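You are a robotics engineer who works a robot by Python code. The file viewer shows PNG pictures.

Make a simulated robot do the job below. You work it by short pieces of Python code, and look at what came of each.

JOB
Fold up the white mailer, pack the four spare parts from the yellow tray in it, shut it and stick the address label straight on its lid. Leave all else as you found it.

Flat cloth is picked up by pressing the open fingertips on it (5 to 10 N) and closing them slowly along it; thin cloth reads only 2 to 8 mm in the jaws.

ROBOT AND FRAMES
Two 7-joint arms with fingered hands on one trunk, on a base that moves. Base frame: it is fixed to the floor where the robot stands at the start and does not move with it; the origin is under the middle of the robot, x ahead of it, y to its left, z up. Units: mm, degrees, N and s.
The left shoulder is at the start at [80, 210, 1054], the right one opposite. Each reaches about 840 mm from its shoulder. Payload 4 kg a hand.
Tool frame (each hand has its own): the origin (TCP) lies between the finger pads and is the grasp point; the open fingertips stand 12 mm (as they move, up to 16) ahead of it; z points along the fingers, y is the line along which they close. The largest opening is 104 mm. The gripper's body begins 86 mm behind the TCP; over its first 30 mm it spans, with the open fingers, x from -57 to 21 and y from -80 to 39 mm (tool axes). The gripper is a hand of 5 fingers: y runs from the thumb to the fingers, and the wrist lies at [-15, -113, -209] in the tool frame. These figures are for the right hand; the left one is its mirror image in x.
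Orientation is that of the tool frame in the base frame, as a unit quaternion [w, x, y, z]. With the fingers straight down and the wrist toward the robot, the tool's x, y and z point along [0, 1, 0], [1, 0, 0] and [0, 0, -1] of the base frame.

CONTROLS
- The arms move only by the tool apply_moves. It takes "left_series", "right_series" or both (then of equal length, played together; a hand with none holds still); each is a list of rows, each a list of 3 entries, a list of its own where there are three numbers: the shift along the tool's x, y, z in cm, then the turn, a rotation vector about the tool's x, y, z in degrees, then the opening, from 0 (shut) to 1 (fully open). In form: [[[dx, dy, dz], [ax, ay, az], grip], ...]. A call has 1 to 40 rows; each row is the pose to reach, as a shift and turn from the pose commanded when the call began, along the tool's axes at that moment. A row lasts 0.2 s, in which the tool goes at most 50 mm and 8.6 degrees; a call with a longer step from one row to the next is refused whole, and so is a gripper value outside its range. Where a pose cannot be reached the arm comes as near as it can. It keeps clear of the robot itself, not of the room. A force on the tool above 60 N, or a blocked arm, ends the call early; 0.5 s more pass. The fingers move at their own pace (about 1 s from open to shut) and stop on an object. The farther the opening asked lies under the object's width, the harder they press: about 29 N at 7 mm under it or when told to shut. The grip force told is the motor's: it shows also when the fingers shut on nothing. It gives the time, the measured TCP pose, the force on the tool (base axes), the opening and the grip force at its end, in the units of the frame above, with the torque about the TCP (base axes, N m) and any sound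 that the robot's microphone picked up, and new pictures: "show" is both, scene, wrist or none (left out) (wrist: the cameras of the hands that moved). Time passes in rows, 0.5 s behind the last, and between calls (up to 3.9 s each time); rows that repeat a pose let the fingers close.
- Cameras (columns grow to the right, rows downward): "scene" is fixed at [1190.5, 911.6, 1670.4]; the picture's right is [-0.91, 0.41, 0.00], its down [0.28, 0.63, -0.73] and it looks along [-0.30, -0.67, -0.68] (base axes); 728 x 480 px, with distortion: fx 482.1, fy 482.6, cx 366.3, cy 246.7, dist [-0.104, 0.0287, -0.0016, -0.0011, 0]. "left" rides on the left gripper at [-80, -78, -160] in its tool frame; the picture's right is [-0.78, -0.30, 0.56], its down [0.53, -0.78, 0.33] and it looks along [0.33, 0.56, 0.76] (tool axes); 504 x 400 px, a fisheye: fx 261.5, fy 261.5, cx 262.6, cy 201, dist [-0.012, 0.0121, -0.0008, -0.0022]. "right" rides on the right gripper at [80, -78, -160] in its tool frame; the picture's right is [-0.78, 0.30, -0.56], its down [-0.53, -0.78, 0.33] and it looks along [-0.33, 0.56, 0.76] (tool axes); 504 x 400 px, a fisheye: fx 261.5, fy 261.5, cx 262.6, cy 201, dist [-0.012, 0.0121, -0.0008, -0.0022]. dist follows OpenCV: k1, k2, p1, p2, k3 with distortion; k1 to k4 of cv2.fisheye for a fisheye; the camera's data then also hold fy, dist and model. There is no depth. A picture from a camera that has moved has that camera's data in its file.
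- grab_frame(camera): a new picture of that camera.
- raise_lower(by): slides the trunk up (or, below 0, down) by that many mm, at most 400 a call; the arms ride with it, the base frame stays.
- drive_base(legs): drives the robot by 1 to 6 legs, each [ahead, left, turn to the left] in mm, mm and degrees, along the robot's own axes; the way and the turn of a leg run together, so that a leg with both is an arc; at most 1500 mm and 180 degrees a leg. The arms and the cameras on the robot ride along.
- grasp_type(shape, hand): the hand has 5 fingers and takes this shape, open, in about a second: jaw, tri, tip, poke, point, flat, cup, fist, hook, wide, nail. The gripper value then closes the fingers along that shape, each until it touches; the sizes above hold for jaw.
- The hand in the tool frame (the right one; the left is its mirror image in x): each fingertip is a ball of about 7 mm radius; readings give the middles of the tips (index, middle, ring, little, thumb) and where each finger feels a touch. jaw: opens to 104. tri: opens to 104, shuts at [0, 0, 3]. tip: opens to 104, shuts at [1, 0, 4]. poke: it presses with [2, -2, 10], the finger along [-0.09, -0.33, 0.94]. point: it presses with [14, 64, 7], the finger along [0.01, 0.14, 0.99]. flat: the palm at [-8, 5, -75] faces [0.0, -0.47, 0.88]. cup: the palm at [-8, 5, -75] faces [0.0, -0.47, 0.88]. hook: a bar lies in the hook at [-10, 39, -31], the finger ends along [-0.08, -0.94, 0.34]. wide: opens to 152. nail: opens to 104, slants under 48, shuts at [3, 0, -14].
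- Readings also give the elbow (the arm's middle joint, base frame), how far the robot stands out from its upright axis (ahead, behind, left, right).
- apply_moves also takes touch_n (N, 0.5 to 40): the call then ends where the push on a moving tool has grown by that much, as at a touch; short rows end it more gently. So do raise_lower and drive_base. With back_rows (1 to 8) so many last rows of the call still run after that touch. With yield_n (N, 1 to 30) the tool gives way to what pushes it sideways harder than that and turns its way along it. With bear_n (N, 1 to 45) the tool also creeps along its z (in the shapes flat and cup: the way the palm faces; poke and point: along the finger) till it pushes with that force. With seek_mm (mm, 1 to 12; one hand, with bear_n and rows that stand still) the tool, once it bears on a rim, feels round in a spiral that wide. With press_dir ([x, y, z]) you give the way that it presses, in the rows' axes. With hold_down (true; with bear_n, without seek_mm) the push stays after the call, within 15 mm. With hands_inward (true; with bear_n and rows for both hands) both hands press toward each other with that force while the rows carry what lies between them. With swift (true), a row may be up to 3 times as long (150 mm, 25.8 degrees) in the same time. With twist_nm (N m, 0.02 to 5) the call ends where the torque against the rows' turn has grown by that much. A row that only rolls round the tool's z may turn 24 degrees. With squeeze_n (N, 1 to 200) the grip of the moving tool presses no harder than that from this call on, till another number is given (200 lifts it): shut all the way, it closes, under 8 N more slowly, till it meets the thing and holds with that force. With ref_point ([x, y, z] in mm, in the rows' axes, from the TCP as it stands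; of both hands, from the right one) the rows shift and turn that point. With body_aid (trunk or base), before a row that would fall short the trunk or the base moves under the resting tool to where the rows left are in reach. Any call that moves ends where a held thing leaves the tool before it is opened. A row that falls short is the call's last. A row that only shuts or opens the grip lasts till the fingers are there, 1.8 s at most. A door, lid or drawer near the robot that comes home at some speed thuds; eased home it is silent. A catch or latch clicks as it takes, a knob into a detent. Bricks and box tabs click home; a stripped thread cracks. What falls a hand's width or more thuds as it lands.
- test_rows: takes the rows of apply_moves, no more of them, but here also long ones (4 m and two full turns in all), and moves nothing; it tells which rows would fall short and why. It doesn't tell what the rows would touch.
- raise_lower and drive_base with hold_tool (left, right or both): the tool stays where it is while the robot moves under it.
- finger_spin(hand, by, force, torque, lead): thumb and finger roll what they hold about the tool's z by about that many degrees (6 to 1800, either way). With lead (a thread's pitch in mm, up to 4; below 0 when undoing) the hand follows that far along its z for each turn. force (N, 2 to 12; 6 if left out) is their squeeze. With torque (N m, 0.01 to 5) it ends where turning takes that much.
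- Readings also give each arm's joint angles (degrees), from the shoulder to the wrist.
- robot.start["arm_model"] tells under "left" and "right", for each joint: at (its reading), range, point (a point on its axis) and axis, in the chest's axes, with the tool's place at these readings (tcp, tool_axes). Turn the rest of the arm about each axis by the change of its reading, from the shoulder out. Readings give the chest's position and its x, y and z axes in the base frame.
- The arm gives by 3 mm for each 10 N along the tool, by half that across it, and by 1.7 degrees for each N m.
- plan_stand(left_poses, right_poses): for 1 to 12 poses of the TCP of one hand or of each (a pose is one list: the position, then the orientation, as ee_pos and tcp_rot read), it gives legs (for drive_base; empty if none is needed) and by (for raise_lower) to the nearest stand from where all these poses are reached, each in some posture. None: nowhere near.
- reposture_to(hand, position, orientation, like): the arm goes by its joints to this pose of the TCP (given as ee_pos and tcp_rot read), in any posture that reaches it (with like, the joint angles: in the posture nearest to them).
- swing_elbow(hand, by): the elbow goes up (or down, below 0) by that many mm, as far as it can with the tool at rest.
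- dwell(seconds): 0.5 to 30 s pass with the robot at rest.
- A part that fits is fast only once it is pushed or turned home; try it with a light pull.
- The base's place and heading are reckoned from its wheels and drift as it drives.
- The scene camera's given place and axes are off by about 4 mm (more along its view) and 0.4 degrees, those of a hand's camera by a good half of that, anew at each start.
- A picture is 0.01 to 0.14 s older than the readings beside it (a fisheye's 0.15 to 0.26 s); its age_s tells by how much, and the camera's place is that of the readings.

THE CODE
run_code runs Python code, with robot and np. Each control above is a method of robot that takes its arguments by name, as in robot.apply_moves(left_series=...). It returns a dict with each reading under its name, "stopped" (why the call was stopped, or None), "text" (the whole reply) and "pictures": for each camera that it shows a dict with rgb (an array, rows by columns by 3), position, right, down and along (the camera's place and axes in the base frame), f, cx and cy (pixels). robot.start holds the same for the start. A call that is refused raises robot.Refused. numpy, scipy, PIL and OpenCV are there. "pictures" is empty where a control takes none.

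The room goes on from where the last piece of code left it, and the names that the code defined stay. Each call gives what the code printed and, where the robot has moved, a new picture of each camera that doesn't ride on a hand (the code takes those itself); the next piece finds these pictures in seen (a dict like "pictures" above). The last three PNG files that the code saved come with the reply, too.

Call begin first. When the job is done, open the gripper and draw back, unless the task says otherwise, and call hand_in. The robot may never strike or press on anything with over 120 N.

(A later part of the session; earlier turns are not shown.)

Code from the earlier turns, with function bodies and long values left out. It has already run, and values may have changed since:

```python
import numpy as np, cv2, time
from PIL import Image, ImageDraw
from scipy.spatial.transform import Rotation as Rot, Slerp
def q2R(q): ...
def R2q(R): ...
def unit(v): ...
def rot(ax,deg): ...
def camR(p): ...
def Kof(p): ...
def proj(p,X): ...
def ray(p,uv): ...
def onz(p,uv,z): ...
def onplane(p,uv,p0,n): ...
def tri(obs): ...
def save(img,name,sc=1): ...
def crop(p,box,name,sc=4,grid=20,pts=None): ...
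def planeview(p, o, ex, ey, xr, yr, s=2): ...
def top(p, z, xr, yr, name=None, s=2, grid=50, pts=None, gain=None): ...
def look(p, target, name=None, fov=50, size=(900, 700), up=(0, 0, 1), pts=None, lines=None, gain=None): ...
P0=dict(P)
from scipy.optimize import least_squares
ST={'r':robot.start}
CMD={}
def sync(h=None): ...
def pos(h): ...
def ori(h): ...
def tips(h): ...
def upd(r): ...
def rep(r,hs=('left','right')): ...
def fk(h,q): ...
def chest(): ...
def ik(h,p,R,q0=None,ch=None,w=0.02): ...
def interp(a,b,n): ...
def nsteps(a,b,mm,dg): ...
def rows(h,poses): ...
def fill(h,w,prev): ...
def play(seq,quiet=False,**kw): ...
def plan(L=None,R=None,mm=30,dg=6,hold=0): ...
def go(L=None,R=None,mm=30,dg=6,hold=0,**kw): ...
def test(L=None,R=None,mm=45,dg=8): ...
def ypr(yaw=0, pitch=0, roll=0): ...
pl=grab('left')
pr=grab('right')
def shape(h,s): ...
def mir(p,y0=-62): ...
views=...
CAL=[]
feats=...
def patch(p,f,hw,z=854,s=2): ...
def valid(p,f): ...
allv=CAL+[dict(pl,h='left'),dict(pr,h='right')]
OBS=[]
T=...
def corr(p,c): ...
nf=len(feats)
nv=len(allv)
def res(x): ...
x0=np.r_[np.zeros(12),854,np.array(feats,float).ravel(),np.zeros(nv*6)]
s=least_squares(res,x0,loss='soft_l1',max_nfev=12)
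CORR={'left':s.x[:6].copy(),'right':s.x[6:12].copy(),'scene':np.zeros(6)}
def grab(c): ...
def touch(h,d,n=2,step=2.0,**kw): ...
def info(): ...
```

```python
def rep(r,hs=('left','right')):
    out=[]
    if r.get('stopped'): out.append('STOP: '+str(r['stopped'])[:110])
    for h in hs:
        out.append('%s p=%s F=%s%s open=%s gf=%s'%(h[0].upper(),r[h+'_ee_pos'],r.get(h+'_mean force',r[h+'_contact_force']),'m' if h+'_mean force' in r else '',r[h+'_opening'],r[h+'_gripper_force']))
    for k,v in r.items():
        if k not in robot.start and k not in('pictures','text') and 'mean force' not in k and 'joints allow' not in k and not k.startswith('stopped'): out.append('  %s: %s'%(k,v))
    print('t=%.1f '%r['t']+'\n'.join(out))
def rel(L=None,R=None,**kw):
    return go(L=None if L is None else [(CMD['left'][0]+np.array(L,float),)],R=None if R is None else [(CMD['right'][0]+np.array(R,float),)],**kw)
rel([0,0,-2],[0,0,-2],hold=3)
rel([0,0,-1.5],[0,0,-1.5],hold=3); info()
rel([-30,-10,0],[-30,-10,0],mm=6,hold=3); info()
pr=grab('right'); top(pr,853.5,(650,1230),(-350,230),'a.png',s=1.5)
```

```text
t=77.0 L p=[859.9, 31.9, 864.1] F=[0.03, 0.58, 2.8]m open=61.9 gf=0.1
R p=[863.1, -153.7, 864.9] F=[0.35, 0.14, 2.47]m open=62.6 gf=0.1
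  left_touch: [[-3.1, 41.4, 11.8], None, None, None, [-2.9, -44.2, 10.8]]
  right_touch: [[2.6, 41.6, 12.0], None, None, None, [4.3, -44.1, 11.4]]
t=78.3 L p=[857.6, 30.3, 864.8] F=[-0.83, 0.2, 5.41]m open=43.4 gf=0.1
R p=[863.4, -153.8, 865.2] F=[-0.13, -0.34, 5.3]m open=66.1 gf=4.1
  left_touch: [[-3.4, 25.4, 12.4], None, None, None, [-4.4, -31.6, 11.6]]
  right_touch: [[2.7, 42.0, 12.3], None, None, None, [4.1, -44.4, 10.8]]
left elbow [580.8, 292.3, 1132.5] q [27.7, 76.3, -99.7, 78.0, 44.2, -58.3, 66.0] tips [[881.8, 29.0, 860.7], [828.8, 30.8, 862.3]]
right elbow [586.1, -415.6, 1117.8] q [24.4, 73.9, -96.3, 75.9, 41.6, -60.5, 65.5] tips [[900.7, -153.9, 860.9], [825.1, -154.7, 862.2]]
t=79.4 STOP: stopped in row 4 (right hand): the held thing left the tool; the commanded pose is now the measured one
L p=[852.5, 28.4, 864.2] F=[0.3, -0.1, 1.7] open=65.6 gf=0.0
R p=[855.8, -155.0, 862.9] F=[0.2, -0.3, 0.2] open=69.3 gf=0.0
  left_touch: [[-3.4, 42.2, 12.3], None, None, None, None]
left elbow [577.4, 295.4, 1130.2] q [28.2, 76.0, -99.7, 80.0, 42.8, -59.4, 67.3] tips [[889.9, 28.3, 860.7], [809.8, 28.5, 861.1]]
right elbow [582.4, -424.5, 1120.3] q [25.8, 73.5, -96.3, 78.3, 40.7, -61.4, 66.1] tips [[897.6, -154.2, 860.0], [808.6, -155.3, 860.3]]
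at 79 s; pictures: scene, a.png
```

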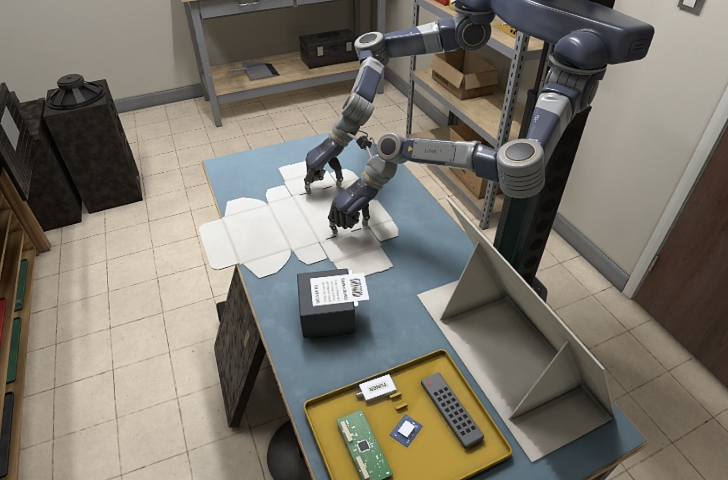

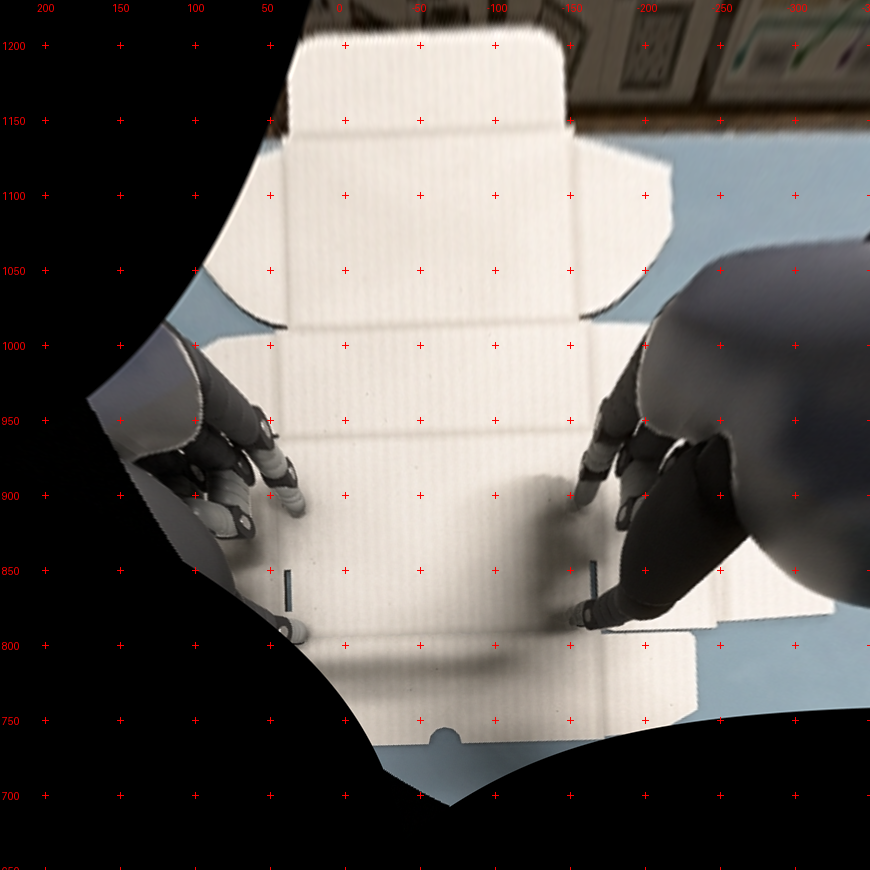

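```python
rel([0,0,40],[0,0,40],quiet=True)
go(L=[(None,None,1)],R=[(None,None,1)],hold=2,quiet=True)
shape('left','poke'); shape('right','poke')
go(L=[([880,20,900],ypr(0,40))],R=[([885,-145,900],ypr(0,40))],hold=2); info()
print(ST['r']['left_fingertips'],ST['r']['right_fingertips'])
rel([0,0,-24],[0,0,-24],quiet=True,hold=1)
touch('right',[0,0,-25]); touch('left',[0,0,-25]); info()
rel([0,0,-3],[0,0,-3],hold=3)
pr=grab('right'); pl=grab('left'); save(np.hstack([pl['rgb'],pr['rgb']]),'c.png',1.6)
```

```text
t=91.2 L p=[879.7, 20.5, 899.9] F=[-0.17, -0.02, 0.15]m open=0.0 gf=0.1
R p=[884.2, -146.5, 901.9] F=[-0.15, 0.0, 0.61]m open=0.0 gf=0.1
left elbow [542.2, 302.6, 1066.1] q [33.6, 62.4, -108.7, 88.5, -22.7, -61.5, 102.8] tips [[882.4, 18.4, 898.2], [851.5, 14.8, 929.3]]
right elbow [552.5, -432.2, 1065.3] q [30.1, 61.3, -106.3, 86.4, -22.7, -62.7, 101.7] tips [[886.6, -143.7, 899.1], [855.6, -140.7, 930.7]]
[[-2.1, 1.0, 3.0], [8.8, -4.0, -46.8], [25.4, -6.6, -56.0], [36.4, -8.6, -61.1], [-5.8, -2.9, -40.6]] [[2.8, 0.0, 3.7], [-8.3, -4.2, -47.6], [-25.5, -7.3, -55.6], [-37.3, -7.2, -61.9], [5.7, -3.2, -40.5]]
t=95.1 STOP: stopped in row 11 (right hand): the force on the tool changed by as much as was asked; the commanded pose now 
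R p=[885.2, -145.6, 860.6] F=[-0.7, 0.0, 0.9] open=0.0 gf=0.1
  right_touch: [[2.2, -3.3, 7.9], None, None, None, None]
t=97.8 STOP: stopped in row 11 (left hand): the force on the tool changed by as much as was asked; the commanded pose now l
L p=[879.6, 21.3, 859.8] F=[0.1, 0.7, 2.4] open=0.0 gf=0.0
  left_touch: [[-2.3, -3.3, 6.5], None, None, None, None]
  right_touch: [[2.3, -3.6, 7.1], None, None, None, None]
left elbow [537.6, 293.7, 1053.3] q [32.4, 58.6, -111.0, 82.6, -28.2, -59.7, 107.9] tips [[881.1, 18.9, 857.7], [851.4, 15.6, 889.2]]
right elbow [546.1, -421.6, 1045.1] q [28.8, 57.4, -108.6, 80.3, -28.2, -60.6, 107.0] tips [[887.0, -143.8, 857.7], [856.6, -140.2, 889.7]]
t=98.6 L p=[880.8, 20.9, 859.8] F=[-0.42, -0.26, 4.4]m open=0.0 gf=0.1
R p=[884.3, -146.6, 859.0] F=[0.12, -0.17, 3.89]m open=0.0 gf=0.0
  left_touch: [[-1.6, -1.6, 6.7], None, None, None, None]
  right_touch: [[1.6, -2.7, 6.6], None, None, None, None]
at 99 s; pictures: scene, c.png
```

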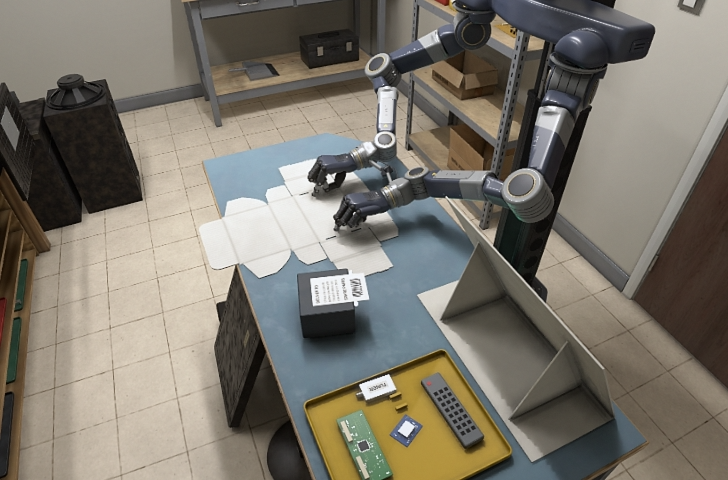

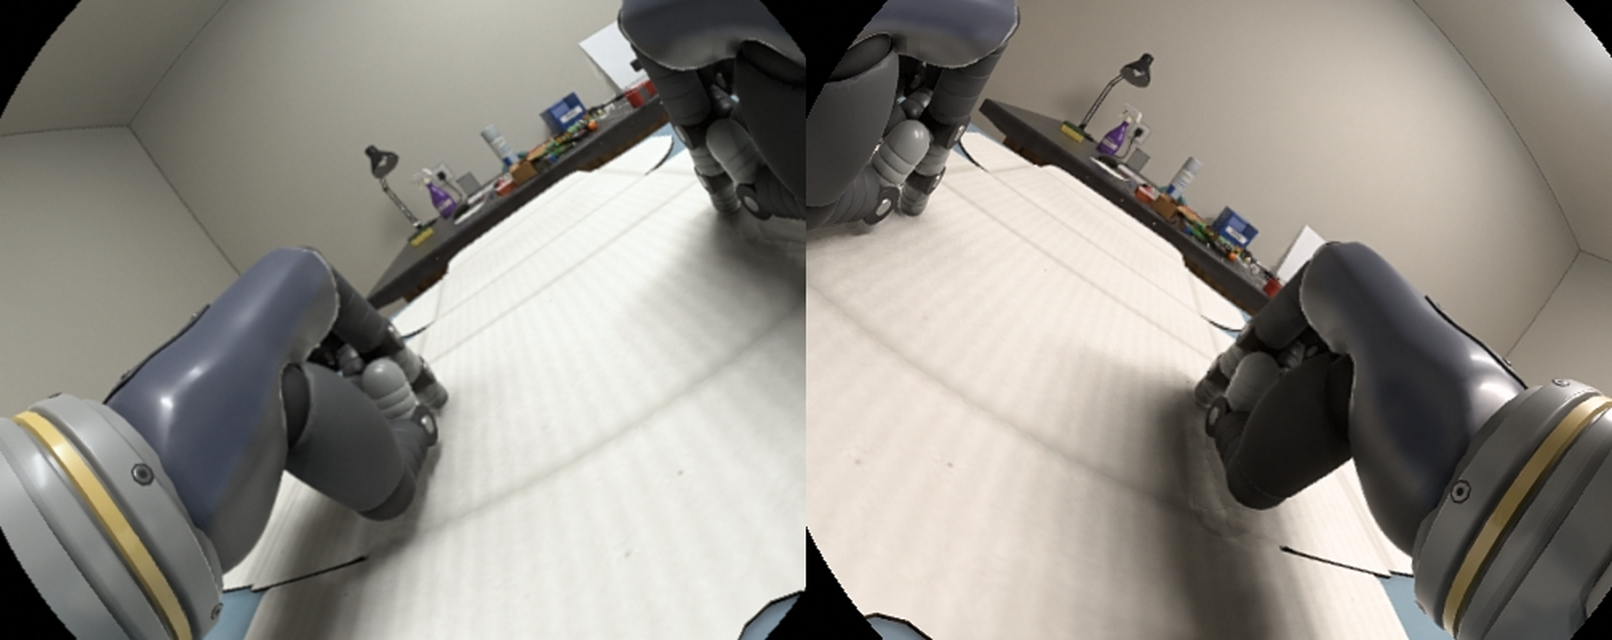

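```python
rel([-30,-10,0],[-30,-10,0],mm=5,hold=3); info()
ps=grab('scene'); top(ps,853.5,(560,1230),(-470,250),'a.png',s=1.3)
```

```text
t=100.7 L p=[850.8, 12.0, 860.5] F=[1.95, 0.46, 5.13]m open=0.0 gf=0.1
R p=[855.8, -157.1, 859.4] F=[1.9, 0.77, 4.39]m open=0.0 gf=0.1
  left_touch: [[-2.4, -1.3, 7.1], None, None, None, None]
  right_touch: [[1.6, -1.6, 7.0], None, None, None, None]
left elbow [530.2, 297.2, 1039.8] q [34.0, 55.9, -112.8, 87.4, -30.7, -64.2, 106.7] tips [[855.0, 9.8, 858.9], [822.5, 6.3, 889.7]]
right elbow [526.2, -438.6, 1038.5] q [34.3, 55.5, -112.0, 86.6, -31.3, -63.4, 106.4] tips [[858.4, -155.3, 857.9], [827.1, -151.3, 888.2]]
at 101 s; pictures: scene, a.png
```

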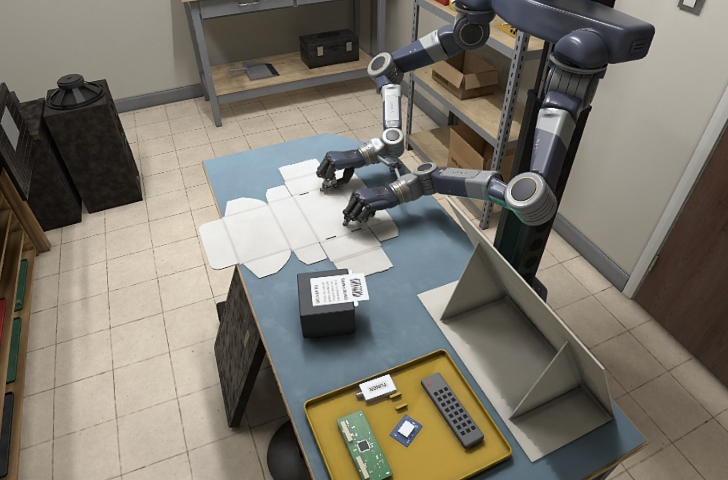

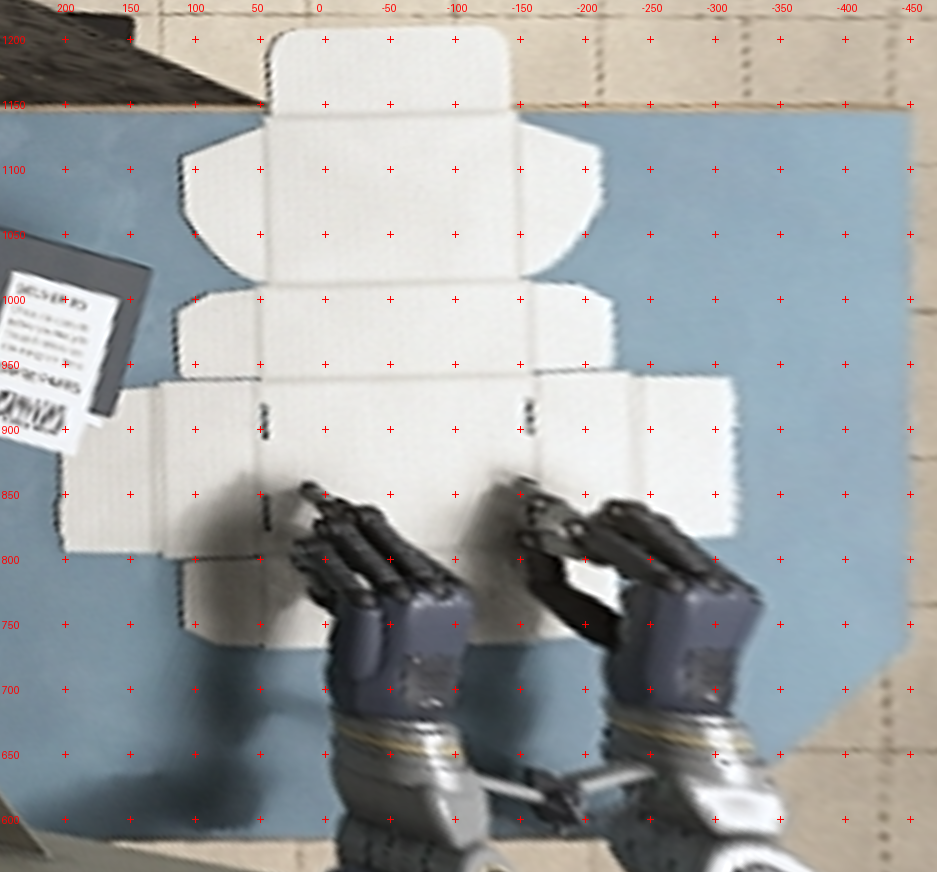

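```python
go(L=[([850,12,900],),([830,70,940],ypr(0,10))],R=[([855,-157,900],),([800,-190,940],ypr(0,10))],hold=1); 
V=s.x[13+2*nf:].reshape(nv,6)
cs=[corr(p,CORR[p['h']]+V[i]) for i,p in enumerate(allv)]
th=np.radians(1.45); ex=np.array([np.cos(th),np.sin(th),0]); ey=np.array([-np.sin(th),np.cos(th),0]); o=np.array([874.5,-62,853.4])
ims=np.array([planeview(c,o,-ey,-ex,(-275,275),(-350,160),2.2).astype(float) for c in cs])
ims[ims.max(-1)<70]=np.nan
g=ims[...,0]; g=g/np.nanpercentile(g,90,axis=(1,2))[:,None,None]
m=np.nan_to_num(np.nanmedian(g,0)); im=Image.fromarray((np.clip((m-.45)/.58,0,1)**2*255).astype(np.uint8)).convert('RGB'); d=ImageDraw.Draw(im)
for u in range(-150,350,25):
    d.text((2,(350-u)*2.2-5),str(u),fill=(255,0,0))
    for v in range(-275,275,25): a,b=(275-v)*2.2,(350-u)*2.2; d.line([a-2,b,a+2,b],fill=(255,0,0)); d.line([a,b-2,a,b+2],fill=(255,0,0))
for v in range(-250,275,25): d.text(((275-v)*2.2-8,2),str(v),fill=(255,0,0))
im.save('a.png')
```

```text
t=103.0 L p=[830.5, 69.6, 940.3] F=[-0.2, -0.4, 0.3] open=0.0 gf=0.0
R p=[800.0, -190.8, 939.9] F=[0.0, 0.9, 0.4] open=0.0 gf=0.1
code17:9: RuntimeWarning: All-NaN slice encountered
  m=np.nan_to_num(np.nanmedian(g,0)); im=Image.fromarray((np.clip((m-.45)/.58,0,1)**2*255).astype(np.uint8)).convert('RGB'); d=ImageDraw.Draw(im)
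at 103 s; pictures: scene, a.png
```

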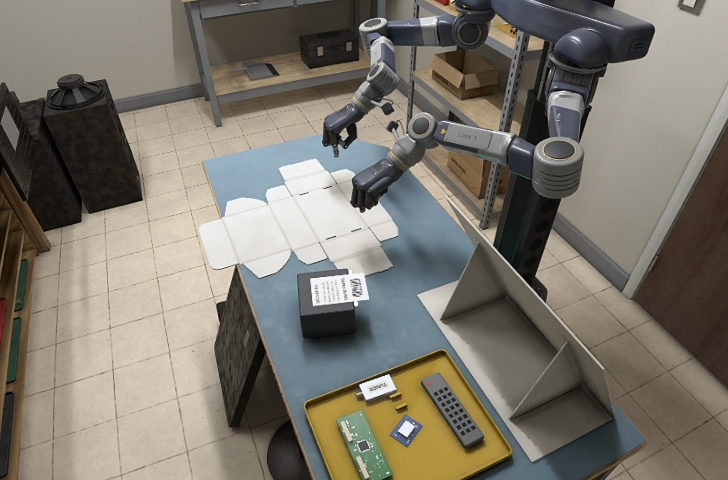

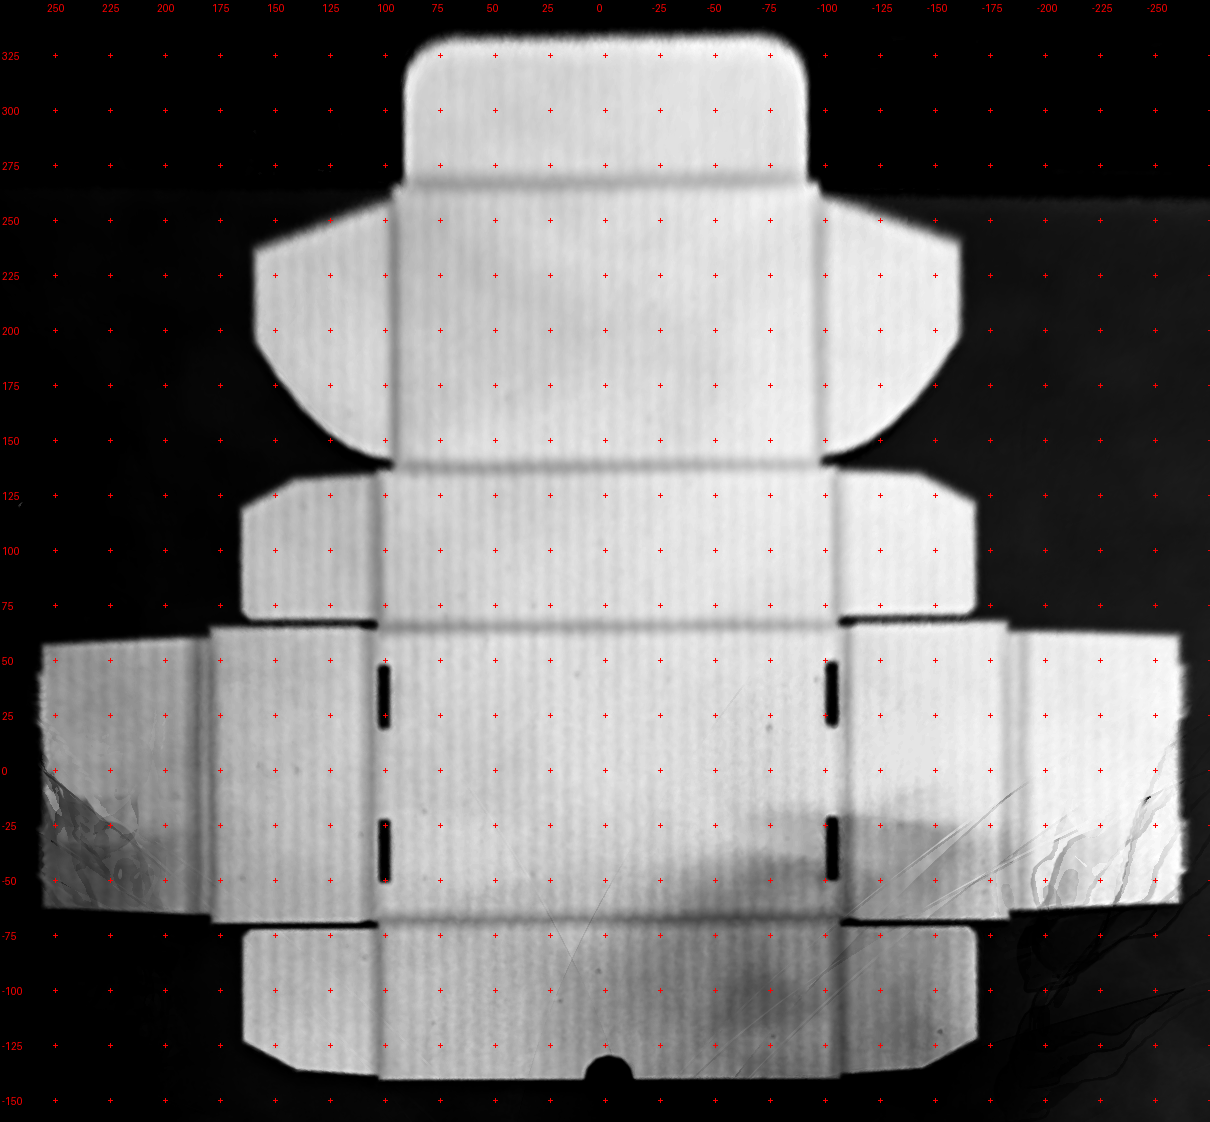

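```python
lib3=r'''
ZT=852.0
BOX=dict(x=873.8,y=-63.4,yaw=1.75,z=852.7,roll=0,pitch=0,F=0,B=0,FL=0,FR=0,BL=0,BR=0,SL=0,SR=0,PL=0,PR=0,IL=0,IR=0,LID=0,WL=0,WR=0,T=0)
def T4(R=np.eye(3),t=(0,0,0)):
    M=np.eye(4); M[:3,:3]=R; M[:3,3]=t; return M
def hinge(p,ax,a):
    R=rot(ax,a); p=np.array([p[0],p[1],0.]); return T4(R,p-R@p)
def frames(b):
    M={}; M['base']=T4(rot([0,0,1],b['yaw'])@rot([0,1,0],b['pitch'])@rot([1,0,0],b['roll']),[b['x'],b['y'],b['z']])
    M['F']=M['base']@hinge((-66.5,0),[0,1,0],b['F']); M['B']=M['base']@hinge((66.5,0),[0,-1,0],b['B'])
    M['LID']=M['B']@hinge((139.5,0),[0,-1,0],b['LID']); M['T']=M['LID']@hinge((268,0),[0,-1,0],b['T'])
    for n,s in(('L',1),('R',-1)):
        M['F'+n]=M['F']@hinge((0,105*s),[s,0,0],b['F'+n]); M['B'+n]=M['B']@hinge((0,105*s),[s,0,0],b['B'+n])
        M['S'+n]=M['base']@hinge((0,107.5*s),[s,0,0],b['S'+n]); M['P'+n]=M['S'+n]@hinge((0,181*s),[s,0,0],b['P'+n]); M['I'+n]=M['P'+n]@hinge((0,187.5*s),[s,0,0],b['I'+n])
        M['W'+n]=M['LID']@hinge((0,97*s),[s,0,0],b['W'+n])
    return M
POLY={'base':[(-66.5,107.5),(66.5,107.5),(66.5,-107.5),(-66.5,-107.5)],
 'F':[(-66.5,105),(-139.5,105),(-139.5,11),(-132,8),(-128.5,0),(-132,-8),(-139.5,-11),(-139.5,-105),(-66.5,-105)],
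 'B':[(66.5,105),(139.5,105),(139.5,-105),(66.5,-105)],'LID':[(139.5,97),(268,97),(268,-97),(139.5,-97)],
 'T':[(268,91.5),(315,91.5),(329,86),(335,72),(335,-72),(329,-86),(315,-91.5),(268,-91.5)]}
for n,s in(('L',1),('R',-1)):
    e=[(70.5,105),(70.5,167),(121,167),(134.5,143),(137.5,105)]
    POLY['F'+n]=[(-a,b*s) for a,b in e]; POLY['B'+n]=[(a,b*s) for a,b in e]
    POLY['S'+n]=[(67.5,107.5*s),(67.5,181*s),(-67.5,181*s),(-67.5,107.5*s)]
    POLY['P'+n]=[(64,181*s),(64,187.5*s),(-64,187.5*s),(-64,181*s)]
    POLY['I'+n]=[(64,187.5*s),(60.5,258.5*s),(-60.5,258.5*s),(-64,187.5*s)]
    POLY['W'+n]=[(a,b*s) for a,b in[(142,97),(145,111),(154,126),(172,144),(197,160.5),(239,160.5),(260,97)]]
SLOTS=[[(a*20.5,s*99),(a*49.5,s*99),(a*49.5,s*104.5),(a*20.5,s*104.5)] for a in(1,-1) for s in(1,-1)]
def bp(name,u,v,w=0,b=None):
    return (frames(b or BOX)[name]@np.array([u,v,w,1.]))[:3]
def bx(u,v,h=0): return bp('base',u,v,h)
def outline(b=None,only=None):
    b=b or BOX; M=frames(b); out=[]
    for n,pl_ in list(POLY.items())+[('base',q) for q in SLOTS]:
        if only and n not in only: continue
        q=np.array([[u,v,0,1] for u,v in pl_+[pl_[0]]],float); out.append((q@M[n].T)[:,:3])
    return out
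def dense(L,k=8):
    return np.concatenate([np.linspace(L[i],L[i+1],k,endpoint=False) for i in range(len(L)-1)]+[L[-1:]])
def over(p,b=None,sc=2,only=None,box=None,draw=True):
    im=Image.fromarray(p['rgb']); box=box or (0,0,im.width,im.height)
    im=im.crop(box).resize((int((box[2]-box[0])*sc),int((box[3]-box[1])*sc)),Image.BICUBIC); d=ImageDraw.Draw(im)
    if draw:
        for L in outline(b,only): d.line([tuple((k+.5-box[:2])*sc) for k in proj(p,dense(L))],fill=(255,0,0))
    return im
def scene_box(p,c=None,hw=110,hh=88):
    u,v=proj(p,c if c is not None else bx(0,0,60))[0]; u=int(u);v=int(v); return (u-hw,v-hh,u+hw,v+hh)
PIC={}
def snap(draw=True,only=None,new=True):
    if new:
        for c in('left','right','scene'): PIC[c]=grab(c)
    over(PIC['left'],only=only,draw=draw).save('a.png'); over(PIC['right'],only=only,draw=draw).save('b.png')
    over(PIC['scene'],sc=4,only=only,box=scene_box(PIC['scene']),draw=draw).save('c.png')
def px(c,xy):
    # pixel in the saved picture -> (picture, raw pixel)
    if c=='scene':
        b=PIC.get('sbox') or scene_box(PIC['scene']); return PIC[c],np.array(xy)/4-.5+b[:2]
    return PIC[c],np.array(xy)/2-.5
def fit(obs,keys,prior=None):
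    # obs: (panel,u,v,(picture,pixel))
    x0=np.array([BOX[k] for k in keys],float)
    def f(x):
        b=dict(BOX,**dict(zip(keys,x)))
        return np.r_[np.concatenate([proj(p,bp(n,u,v,0,b))[0]-uv for n,u,v,(p,uv) in obs]),(x-x0)*1e-3]
    s=least_squares(f,x0); BOX.update({k:round(float(v),1) for k,v in zip(keys,s.x)})
    print({k:BOX[k] for k in keys},'res',np.round(np.linalg.norm(f(s.x)[:2*len(obs)].reshape(-1,2),axis=1),1))
def segd(a,b,pts):
    t=np.clip((pts-a)@(b-a)/((b-a)@(b-a)),0,1); return np.linalg.norm(pts-a-t[:,None]*(b-a),axis=1).min()
BOARD=np.array([[600+155*t,y,853+262*t] for t in np.linspace(0,1,15) for y in np.linspace(302,725,22)])
def chk(h,p,R,q0=None,ch=None):
    q,e1,e2,J=ik(h,p,R,q0,ch); el=J[3]; wr=J[5]
    print(h,'q',q.round(0),'err %.1f %.1f'%(e1,e2),'elbow',el.round(0),'wrist',wr.round(0),'board gap %.0f'%(min(segd(J[1],el,BOARD),segd(el,wr,BOARD))-55)); return q
'''
open('lib3.py','w').write(lib3); exec(lib3)
chk('left',[870,-5,862],ypr(-55,5)); chk('left',[905,-5,862],ypr(-55,5))
chk('right',[750,-130,848],ypr(0,3))
snap()
```

```text
left q [ 27.  63. -76.  60.  81. -51. -33.] err 0.0 0.0 elbow [ 556.  277. 1062.] wrist [ 807.  111. 1061.] board gap 52
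left q [ 20.  64. -69.  48.  83. -52. -41.] err 0.0 0.0 elbow [ 574.  248. 1065.] wrist [ 842.  111. 1061.] board gap 58
right q [  30.   66. -104.   99.   24.  -73.   83.] err 0.0 0.0 elbow [ 560. -436. 1087.] wrist [ 626. -145. 1051.] board gap 399
at 103 s; pictures: a.png, b.png, c.png
```

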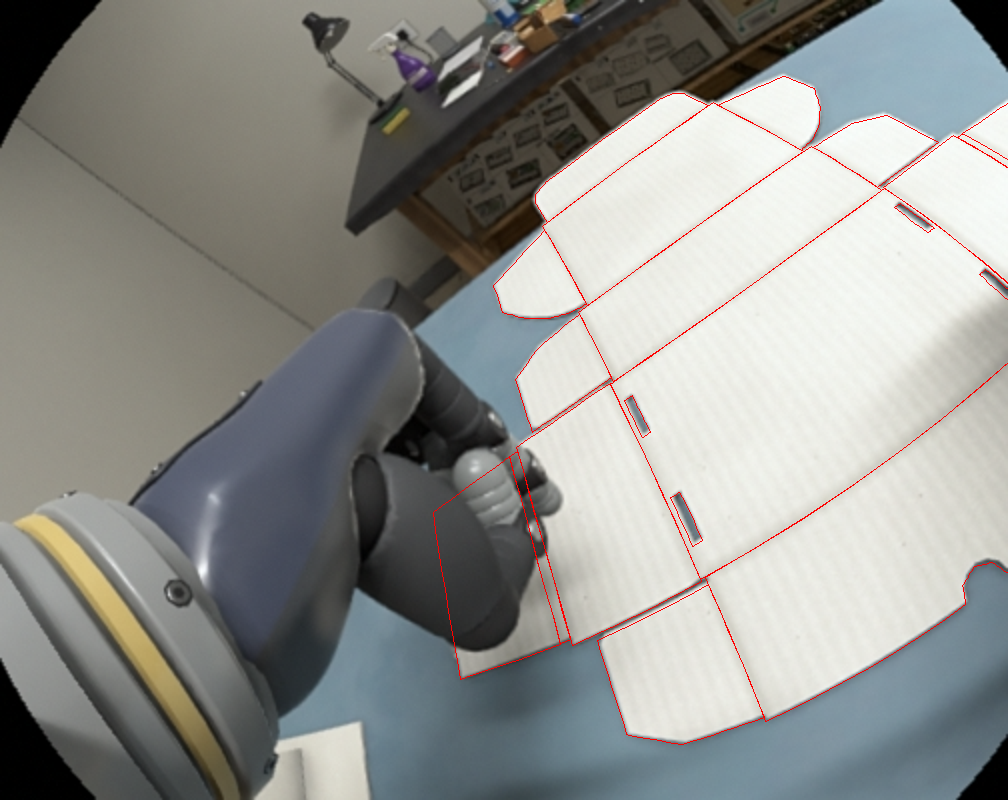

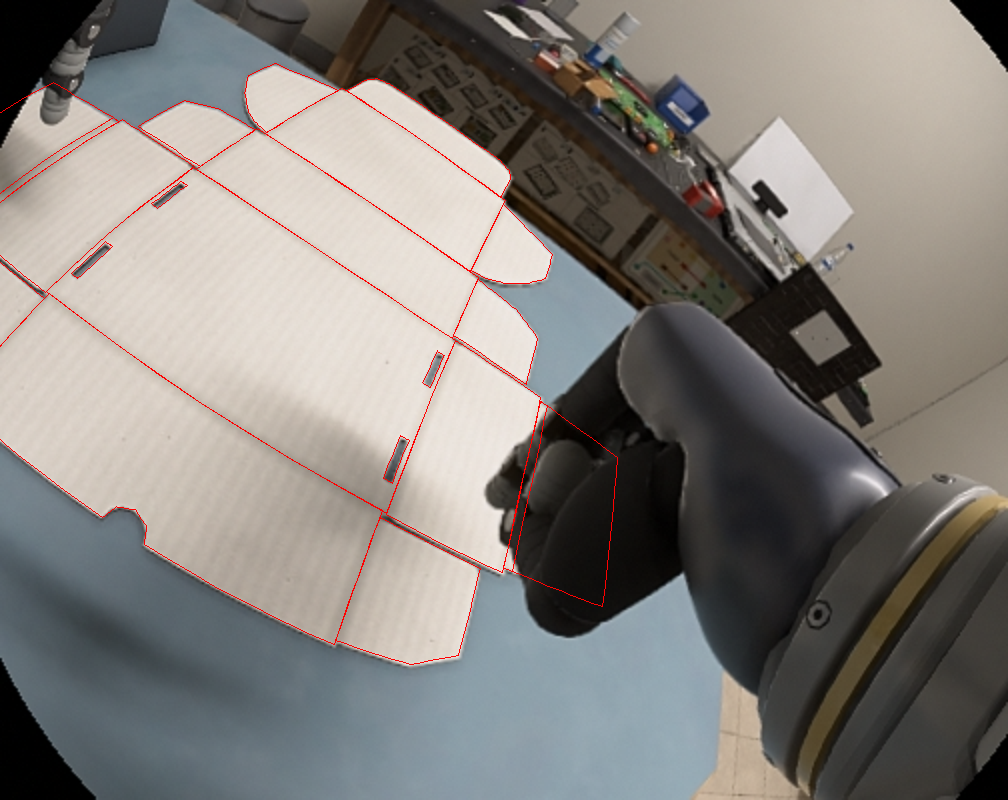

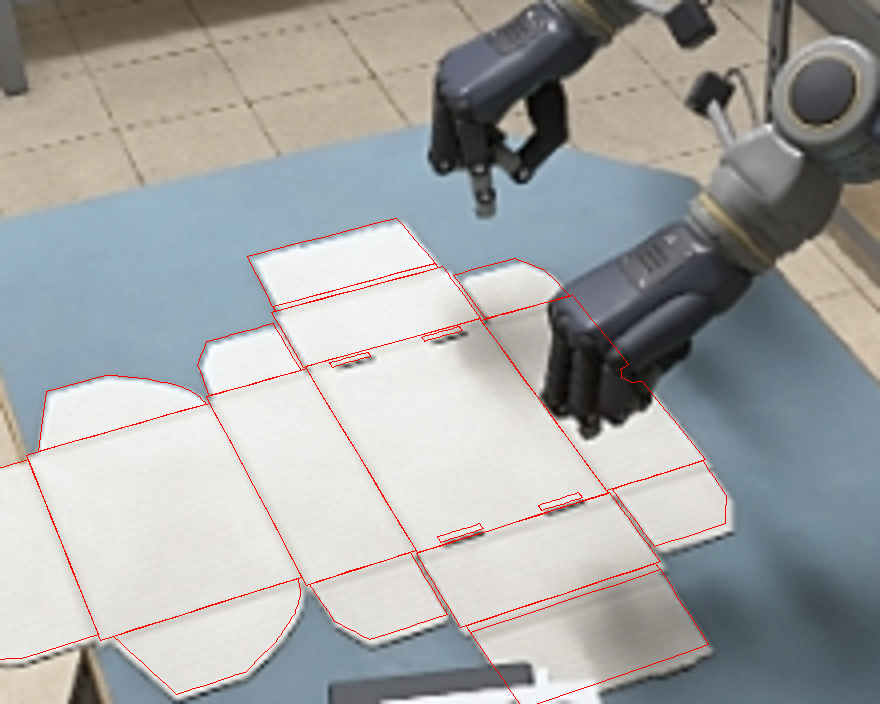

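```python
# scene camera correction from the blank
def calscene(ps,items):
    def f(c): 
        q=corr(ps,c); return np.r_[np.concatenate([proj(q,X)[0]-uv for X,uv in items])/.4,c/np.array([5,5,5,.4,.4,.4])]
    s=least_squares(f,np.zeros(6),loss='soft_l1'); print(s.x,np.abs(f(s.x)[:-6]).mean()*.4); return s.x
items=[]
Fo=s.x[13:13+2*nf].reshape(-1,2)
for j,f in enumerate(Fo):
    ob=[(i,uv) for i,jj,uv in OBS if jj==j]
    if len(ob)<4: continue
    T=patch(cs[ob[0][0]],f,16,853.4); I=patch(P0['scene'],f,28,853.4)
    m=cv2.matchTemplate(I,T,cv2.TM_CCOEFF_NORMED); _,mx,_,l=cv2.minMaxLoc(m)
    if mx>.8: items.append(([f[0],f[1],853.4],proj(P0['scene'],[f[0]+l[0]/2-12,f[1]+l[1]/2-12,853.4])[0]))
print(len(items)); CORR['scene']=calscene(P0['scene'],items)
shape('right','nail')
e=bp('F',-139.5,-60); print(e)
go(L=[([870,0,900],ypr(-50,5)),([870,0,872],)],R=[([e[0]+14,e[1],880],ypr(1.75,2),.45)],hold=3)
touch('left',[0,0,-15],quiet=True); rel(L=[0,0,-5],hold=3)
touch('right',[0,0,-40],n=1.5); info(); print(ST['r']['right_fingertips'])
snap(draw=False); look(PIC['left'],pos('right')+[0,0,10],'a.png',fov=35)
```

```text
Traceback (most recent call last):
  File "code19", line 8, in <module>
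    Fo=s.x[13:13+2*nf].reshape(-1,2)
       ^^^
AttributeError: 'int' object has no attribute 'x'
at 103 s; pictures: none, as the robot has not moved
```

```python
items=[]
for j in range(nf):
    ob=[(i,uv) for i,jj,uv in OBS if jj==j]
    if len(ob)<4: continue
    f=onz(cs[ob[0][0]],ob[0][1],853.4)
    T=patch(cs[ob[0][0]],f,16,853.4); I=patch(P0['scene'],f,28,853.4)
    m=cv2.matchTemplate(I,T,cv2.TM_CCOEFF_NORMED); _,mx,_,l=cv2.minMaxLoc(m)
    if mx>.8: items.append(([f[0],f[1],853.4],proj(P0['scene'],[f[0]+l[0]/2-12,f[1]+l[1]/2-12,853.4])[0]))
print(len(items)); CORR['scene']=calscene(P0['scene'],items)
shape('right','nail')
e=bp('F',-139.5,-60); print(e)
go(L=[([870,0,900],ypr(-50,5)),([870,0,872],)],R=[([e[0]+14,e[1],880],ypr(1.75,2),.45)],hold=3)
touch('left',[0,0,-15],quiet=True); rel(L=[0,0,-5],hold=3)
touch('right',[0,0,-40],n=1.5); info(); print(ST['r']['right_fingertips'])
snap(draw=False); look(PIC['left'],pos('right')+[0,0,10],'a.png',fov=35)
```

```text
21
[ 4.9 -1.   5.9 -0.2  0.4  0.4] 0.13260979734069708
[ 736.2 -127.6  852.7]
t=106.6 L p=[870.2, 0.4, 870.8] F=[-0.03, -0.19, -0.29]m open=0.0 gf=0.0
R p=[749.3, -128.4, 880.9] F=[-0.47, 0.13, 0.22]m open=45.8 gf=0.0
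t=109.8 L p=[871.4, -2.1, 863.1] F=[-0.32, -0.69, 7.9]m open=0.0 gf=0.1
  left_touch: [[-5.0, 2.3, 11.1], None, None, None, None]
t=114.3 STOP: stopped in row 20 (right hand): the force on the tool changed by as much as was asked; the commanded pose now 
R p=[750.1, -128.5, 846.3] F=[-0.4, -0.5, 0.8] open=44.4 gf=0.0
  left_touch: [[-4.0, 9.4, 12.1], None, None, None, None]
  right_touch: [[4.7, 27.1, -5.3], None, None, None, None]
left elbow [571.0, 302.1, 1124.3] q [30.1, 74.3, -97.0, 64.4, 94.0, -36.5, -22.3] tips [[874.2, -5.9, 860.4], [862.3, 1.1, 904.3]]
right elbow [557.9, -438.4, 1086.8] q [30.5, 65.9, -103.5, 99.0, 24.6, -71.8, 81.2] tips [[779.3, -126.0, 861.1], [719.3, -128.0, 858.6]]
[[1.8, 29.8, -13.7], [-8.3, -4.2, -47.6], [-25.5, -7.3, -55.6], [-36.3, -7.6, -61.2], [1.4, -30.3, -13.5]]
at 114 s; pictures: scene, b.png, c.png, a.png
```

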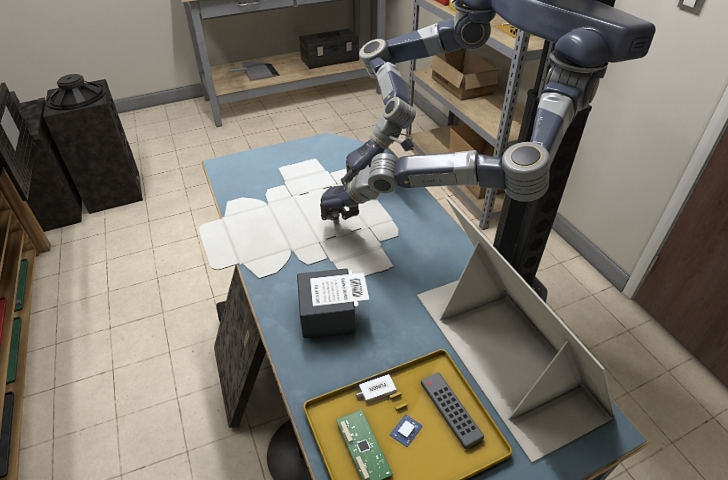

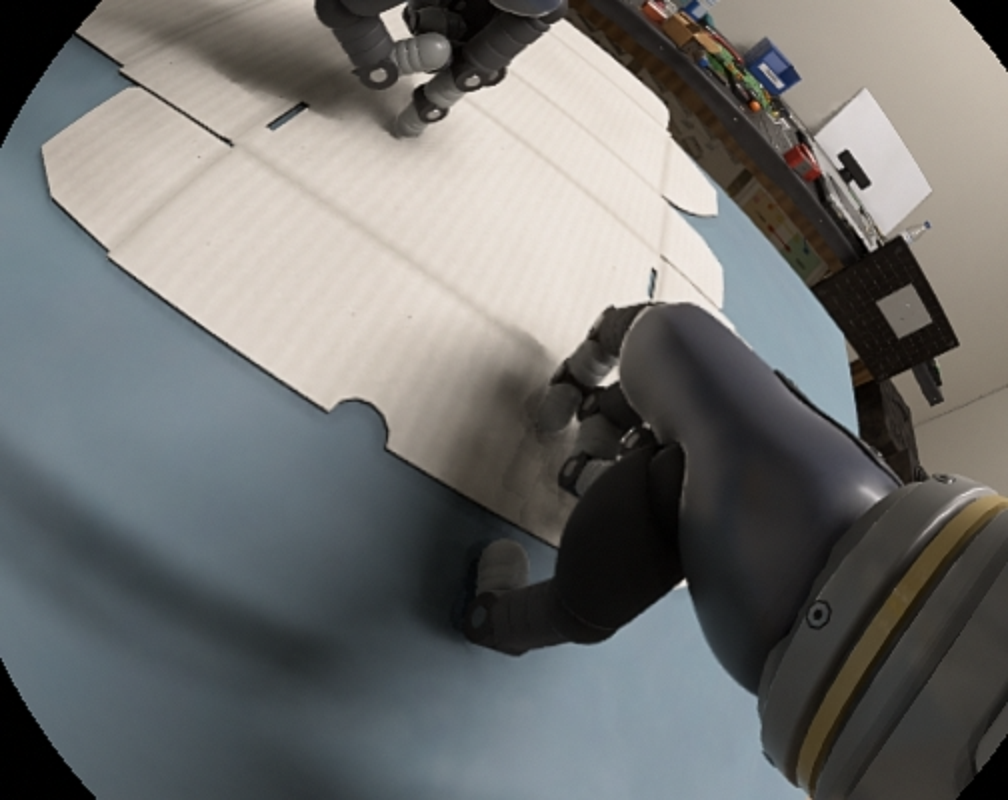

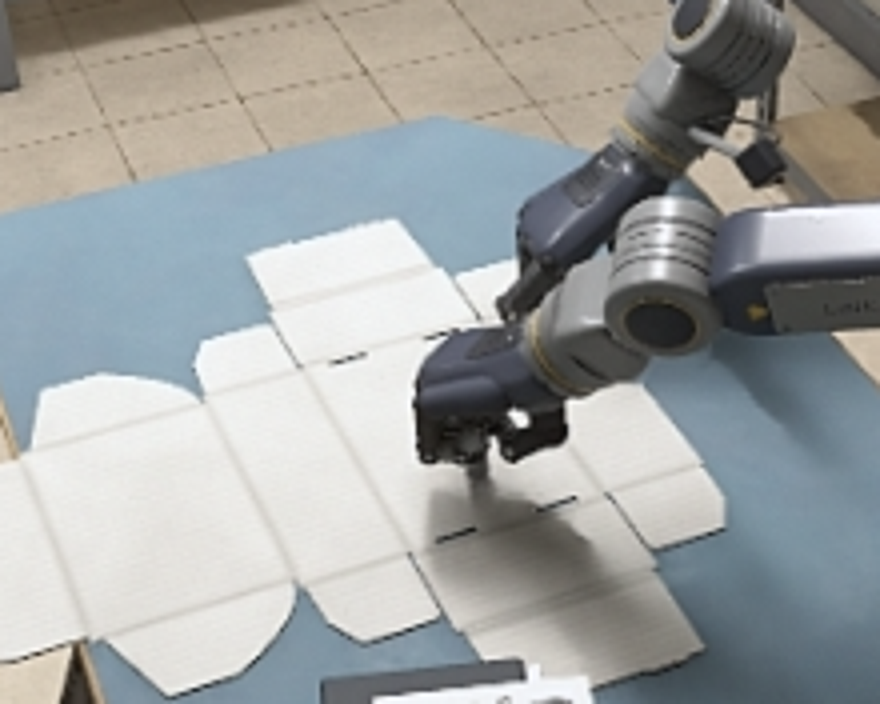

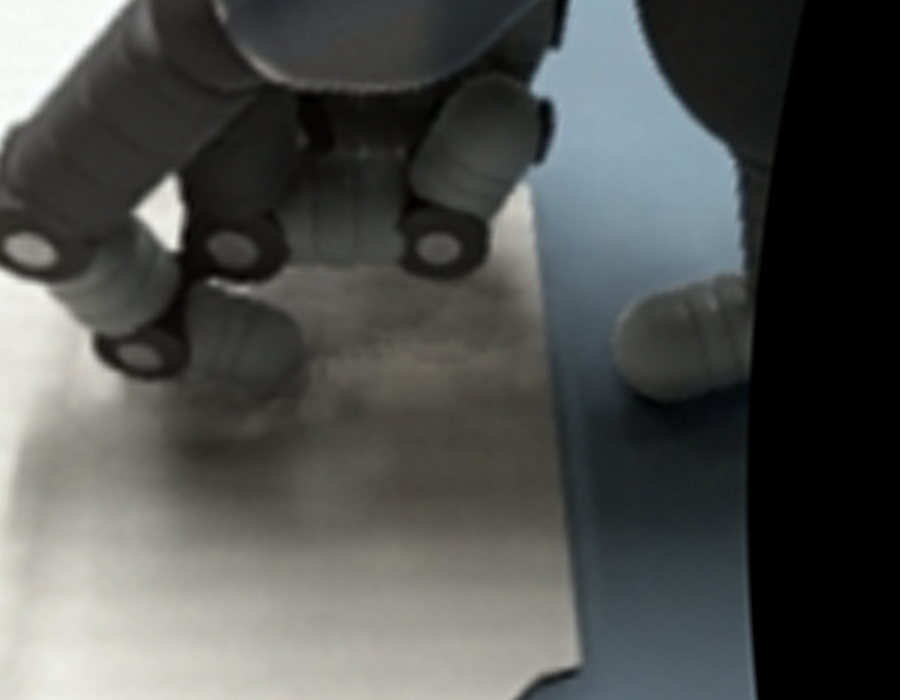

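```python
print(ST['r']['left_contact_force'])
go(R=[(CMD['right'][0]+[0,0,4],ypr(1.75,6))],hold=1,quiet=True)
touch('right',[0,0,-10],n=1.5,step=1); rel(R=[0,0,-1],hold=3)
for i in range(4):
    rel(R=[4,0,0],mm=2,hold=3); print(tips('right')[[0,4]])
snap(draw=False); look(PIC['left'],pos('right')+[-10,0,10],'a.png',fov=35)
```

```text
[0.5, 0.4, 2.2]
t=116.7 STOP: stopped in row 5 (right hand): the force on the tool changed by as much as was asked; the commanded pose now l
R p=[751.0, -128.2, 847.6] F=[-0.1, -0.1, -0.4] open=48.1 gf=0.0
  left_touch: [[-6.1, 2.1, 9.5], None, None, None, None]
t=117.6 R p=[749.3, -128.9, 847.3] F=[-0.21, -0.05, 2.18]m open=45.6 gf=0.0
  left_touch: [[-4.9, 3.7, 11.2], None, None, None, None]
  right_touch: [None, None, None, None, [-2.7, -33.2, -6.6]]
t=119.1 R p=[752.7, -129.5, 846.8] F=[-0.82, -0.3, 1.2]m open=45.9 gf=0.1
  left_touch: [[-4.8, 4.4, 10.9], None, None, None, None]
  right_touch: [None, None, None, None, [-3.1, -32.9, -7.0]]
[[ 782.1 -127.7  865.1]
 [ 721.3 -129.9  858.6]]
t=120.6 R p=[757.3, -129.0, 845.9] F=[-1.14, 0.27, 1.86]m open=47.1 gf=0.0
  left_touch: [[-5.5, 1.8, 11.4], None, None, None, None]
  right_touch: [None, None, None, None, [-1.9, -33.2, -6.5]]
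[[ 786.7 -127.2  864.2]
 [ 725.3 -128.4  857.7]]
t=122.1 R p=[761.9, -127.7, 846.7] F=[-0.55, -0.11, 2.21]m open=47.3 gf=0.1
  left_touch: [[-5.0, 0.2, 10.0], None, None, None, None]
  right_touch: [None, None, None, None, [-1.7, -32.0, -6.1]]
[[ 791.3 -125.8  864.9]
 [ 729.9 -127.2  858.6]]
t=123.3 R p=[765.7, -128.9, 846.9] F=[-1.82, -0.6, 1.53]m open=46.5 gf=0.1
  left_touch: [[-4.7, 2.3, 11.1], None, None, None, None]
  right_touch: [None, None, None, None, [-2.0, -27.8, -6.3]]
[[ 795.  -127.1  865.3]
 [ 733.5 -128.5  858.2]]
at 123 s; pictures: scene, b.png, c.png, a.png
```

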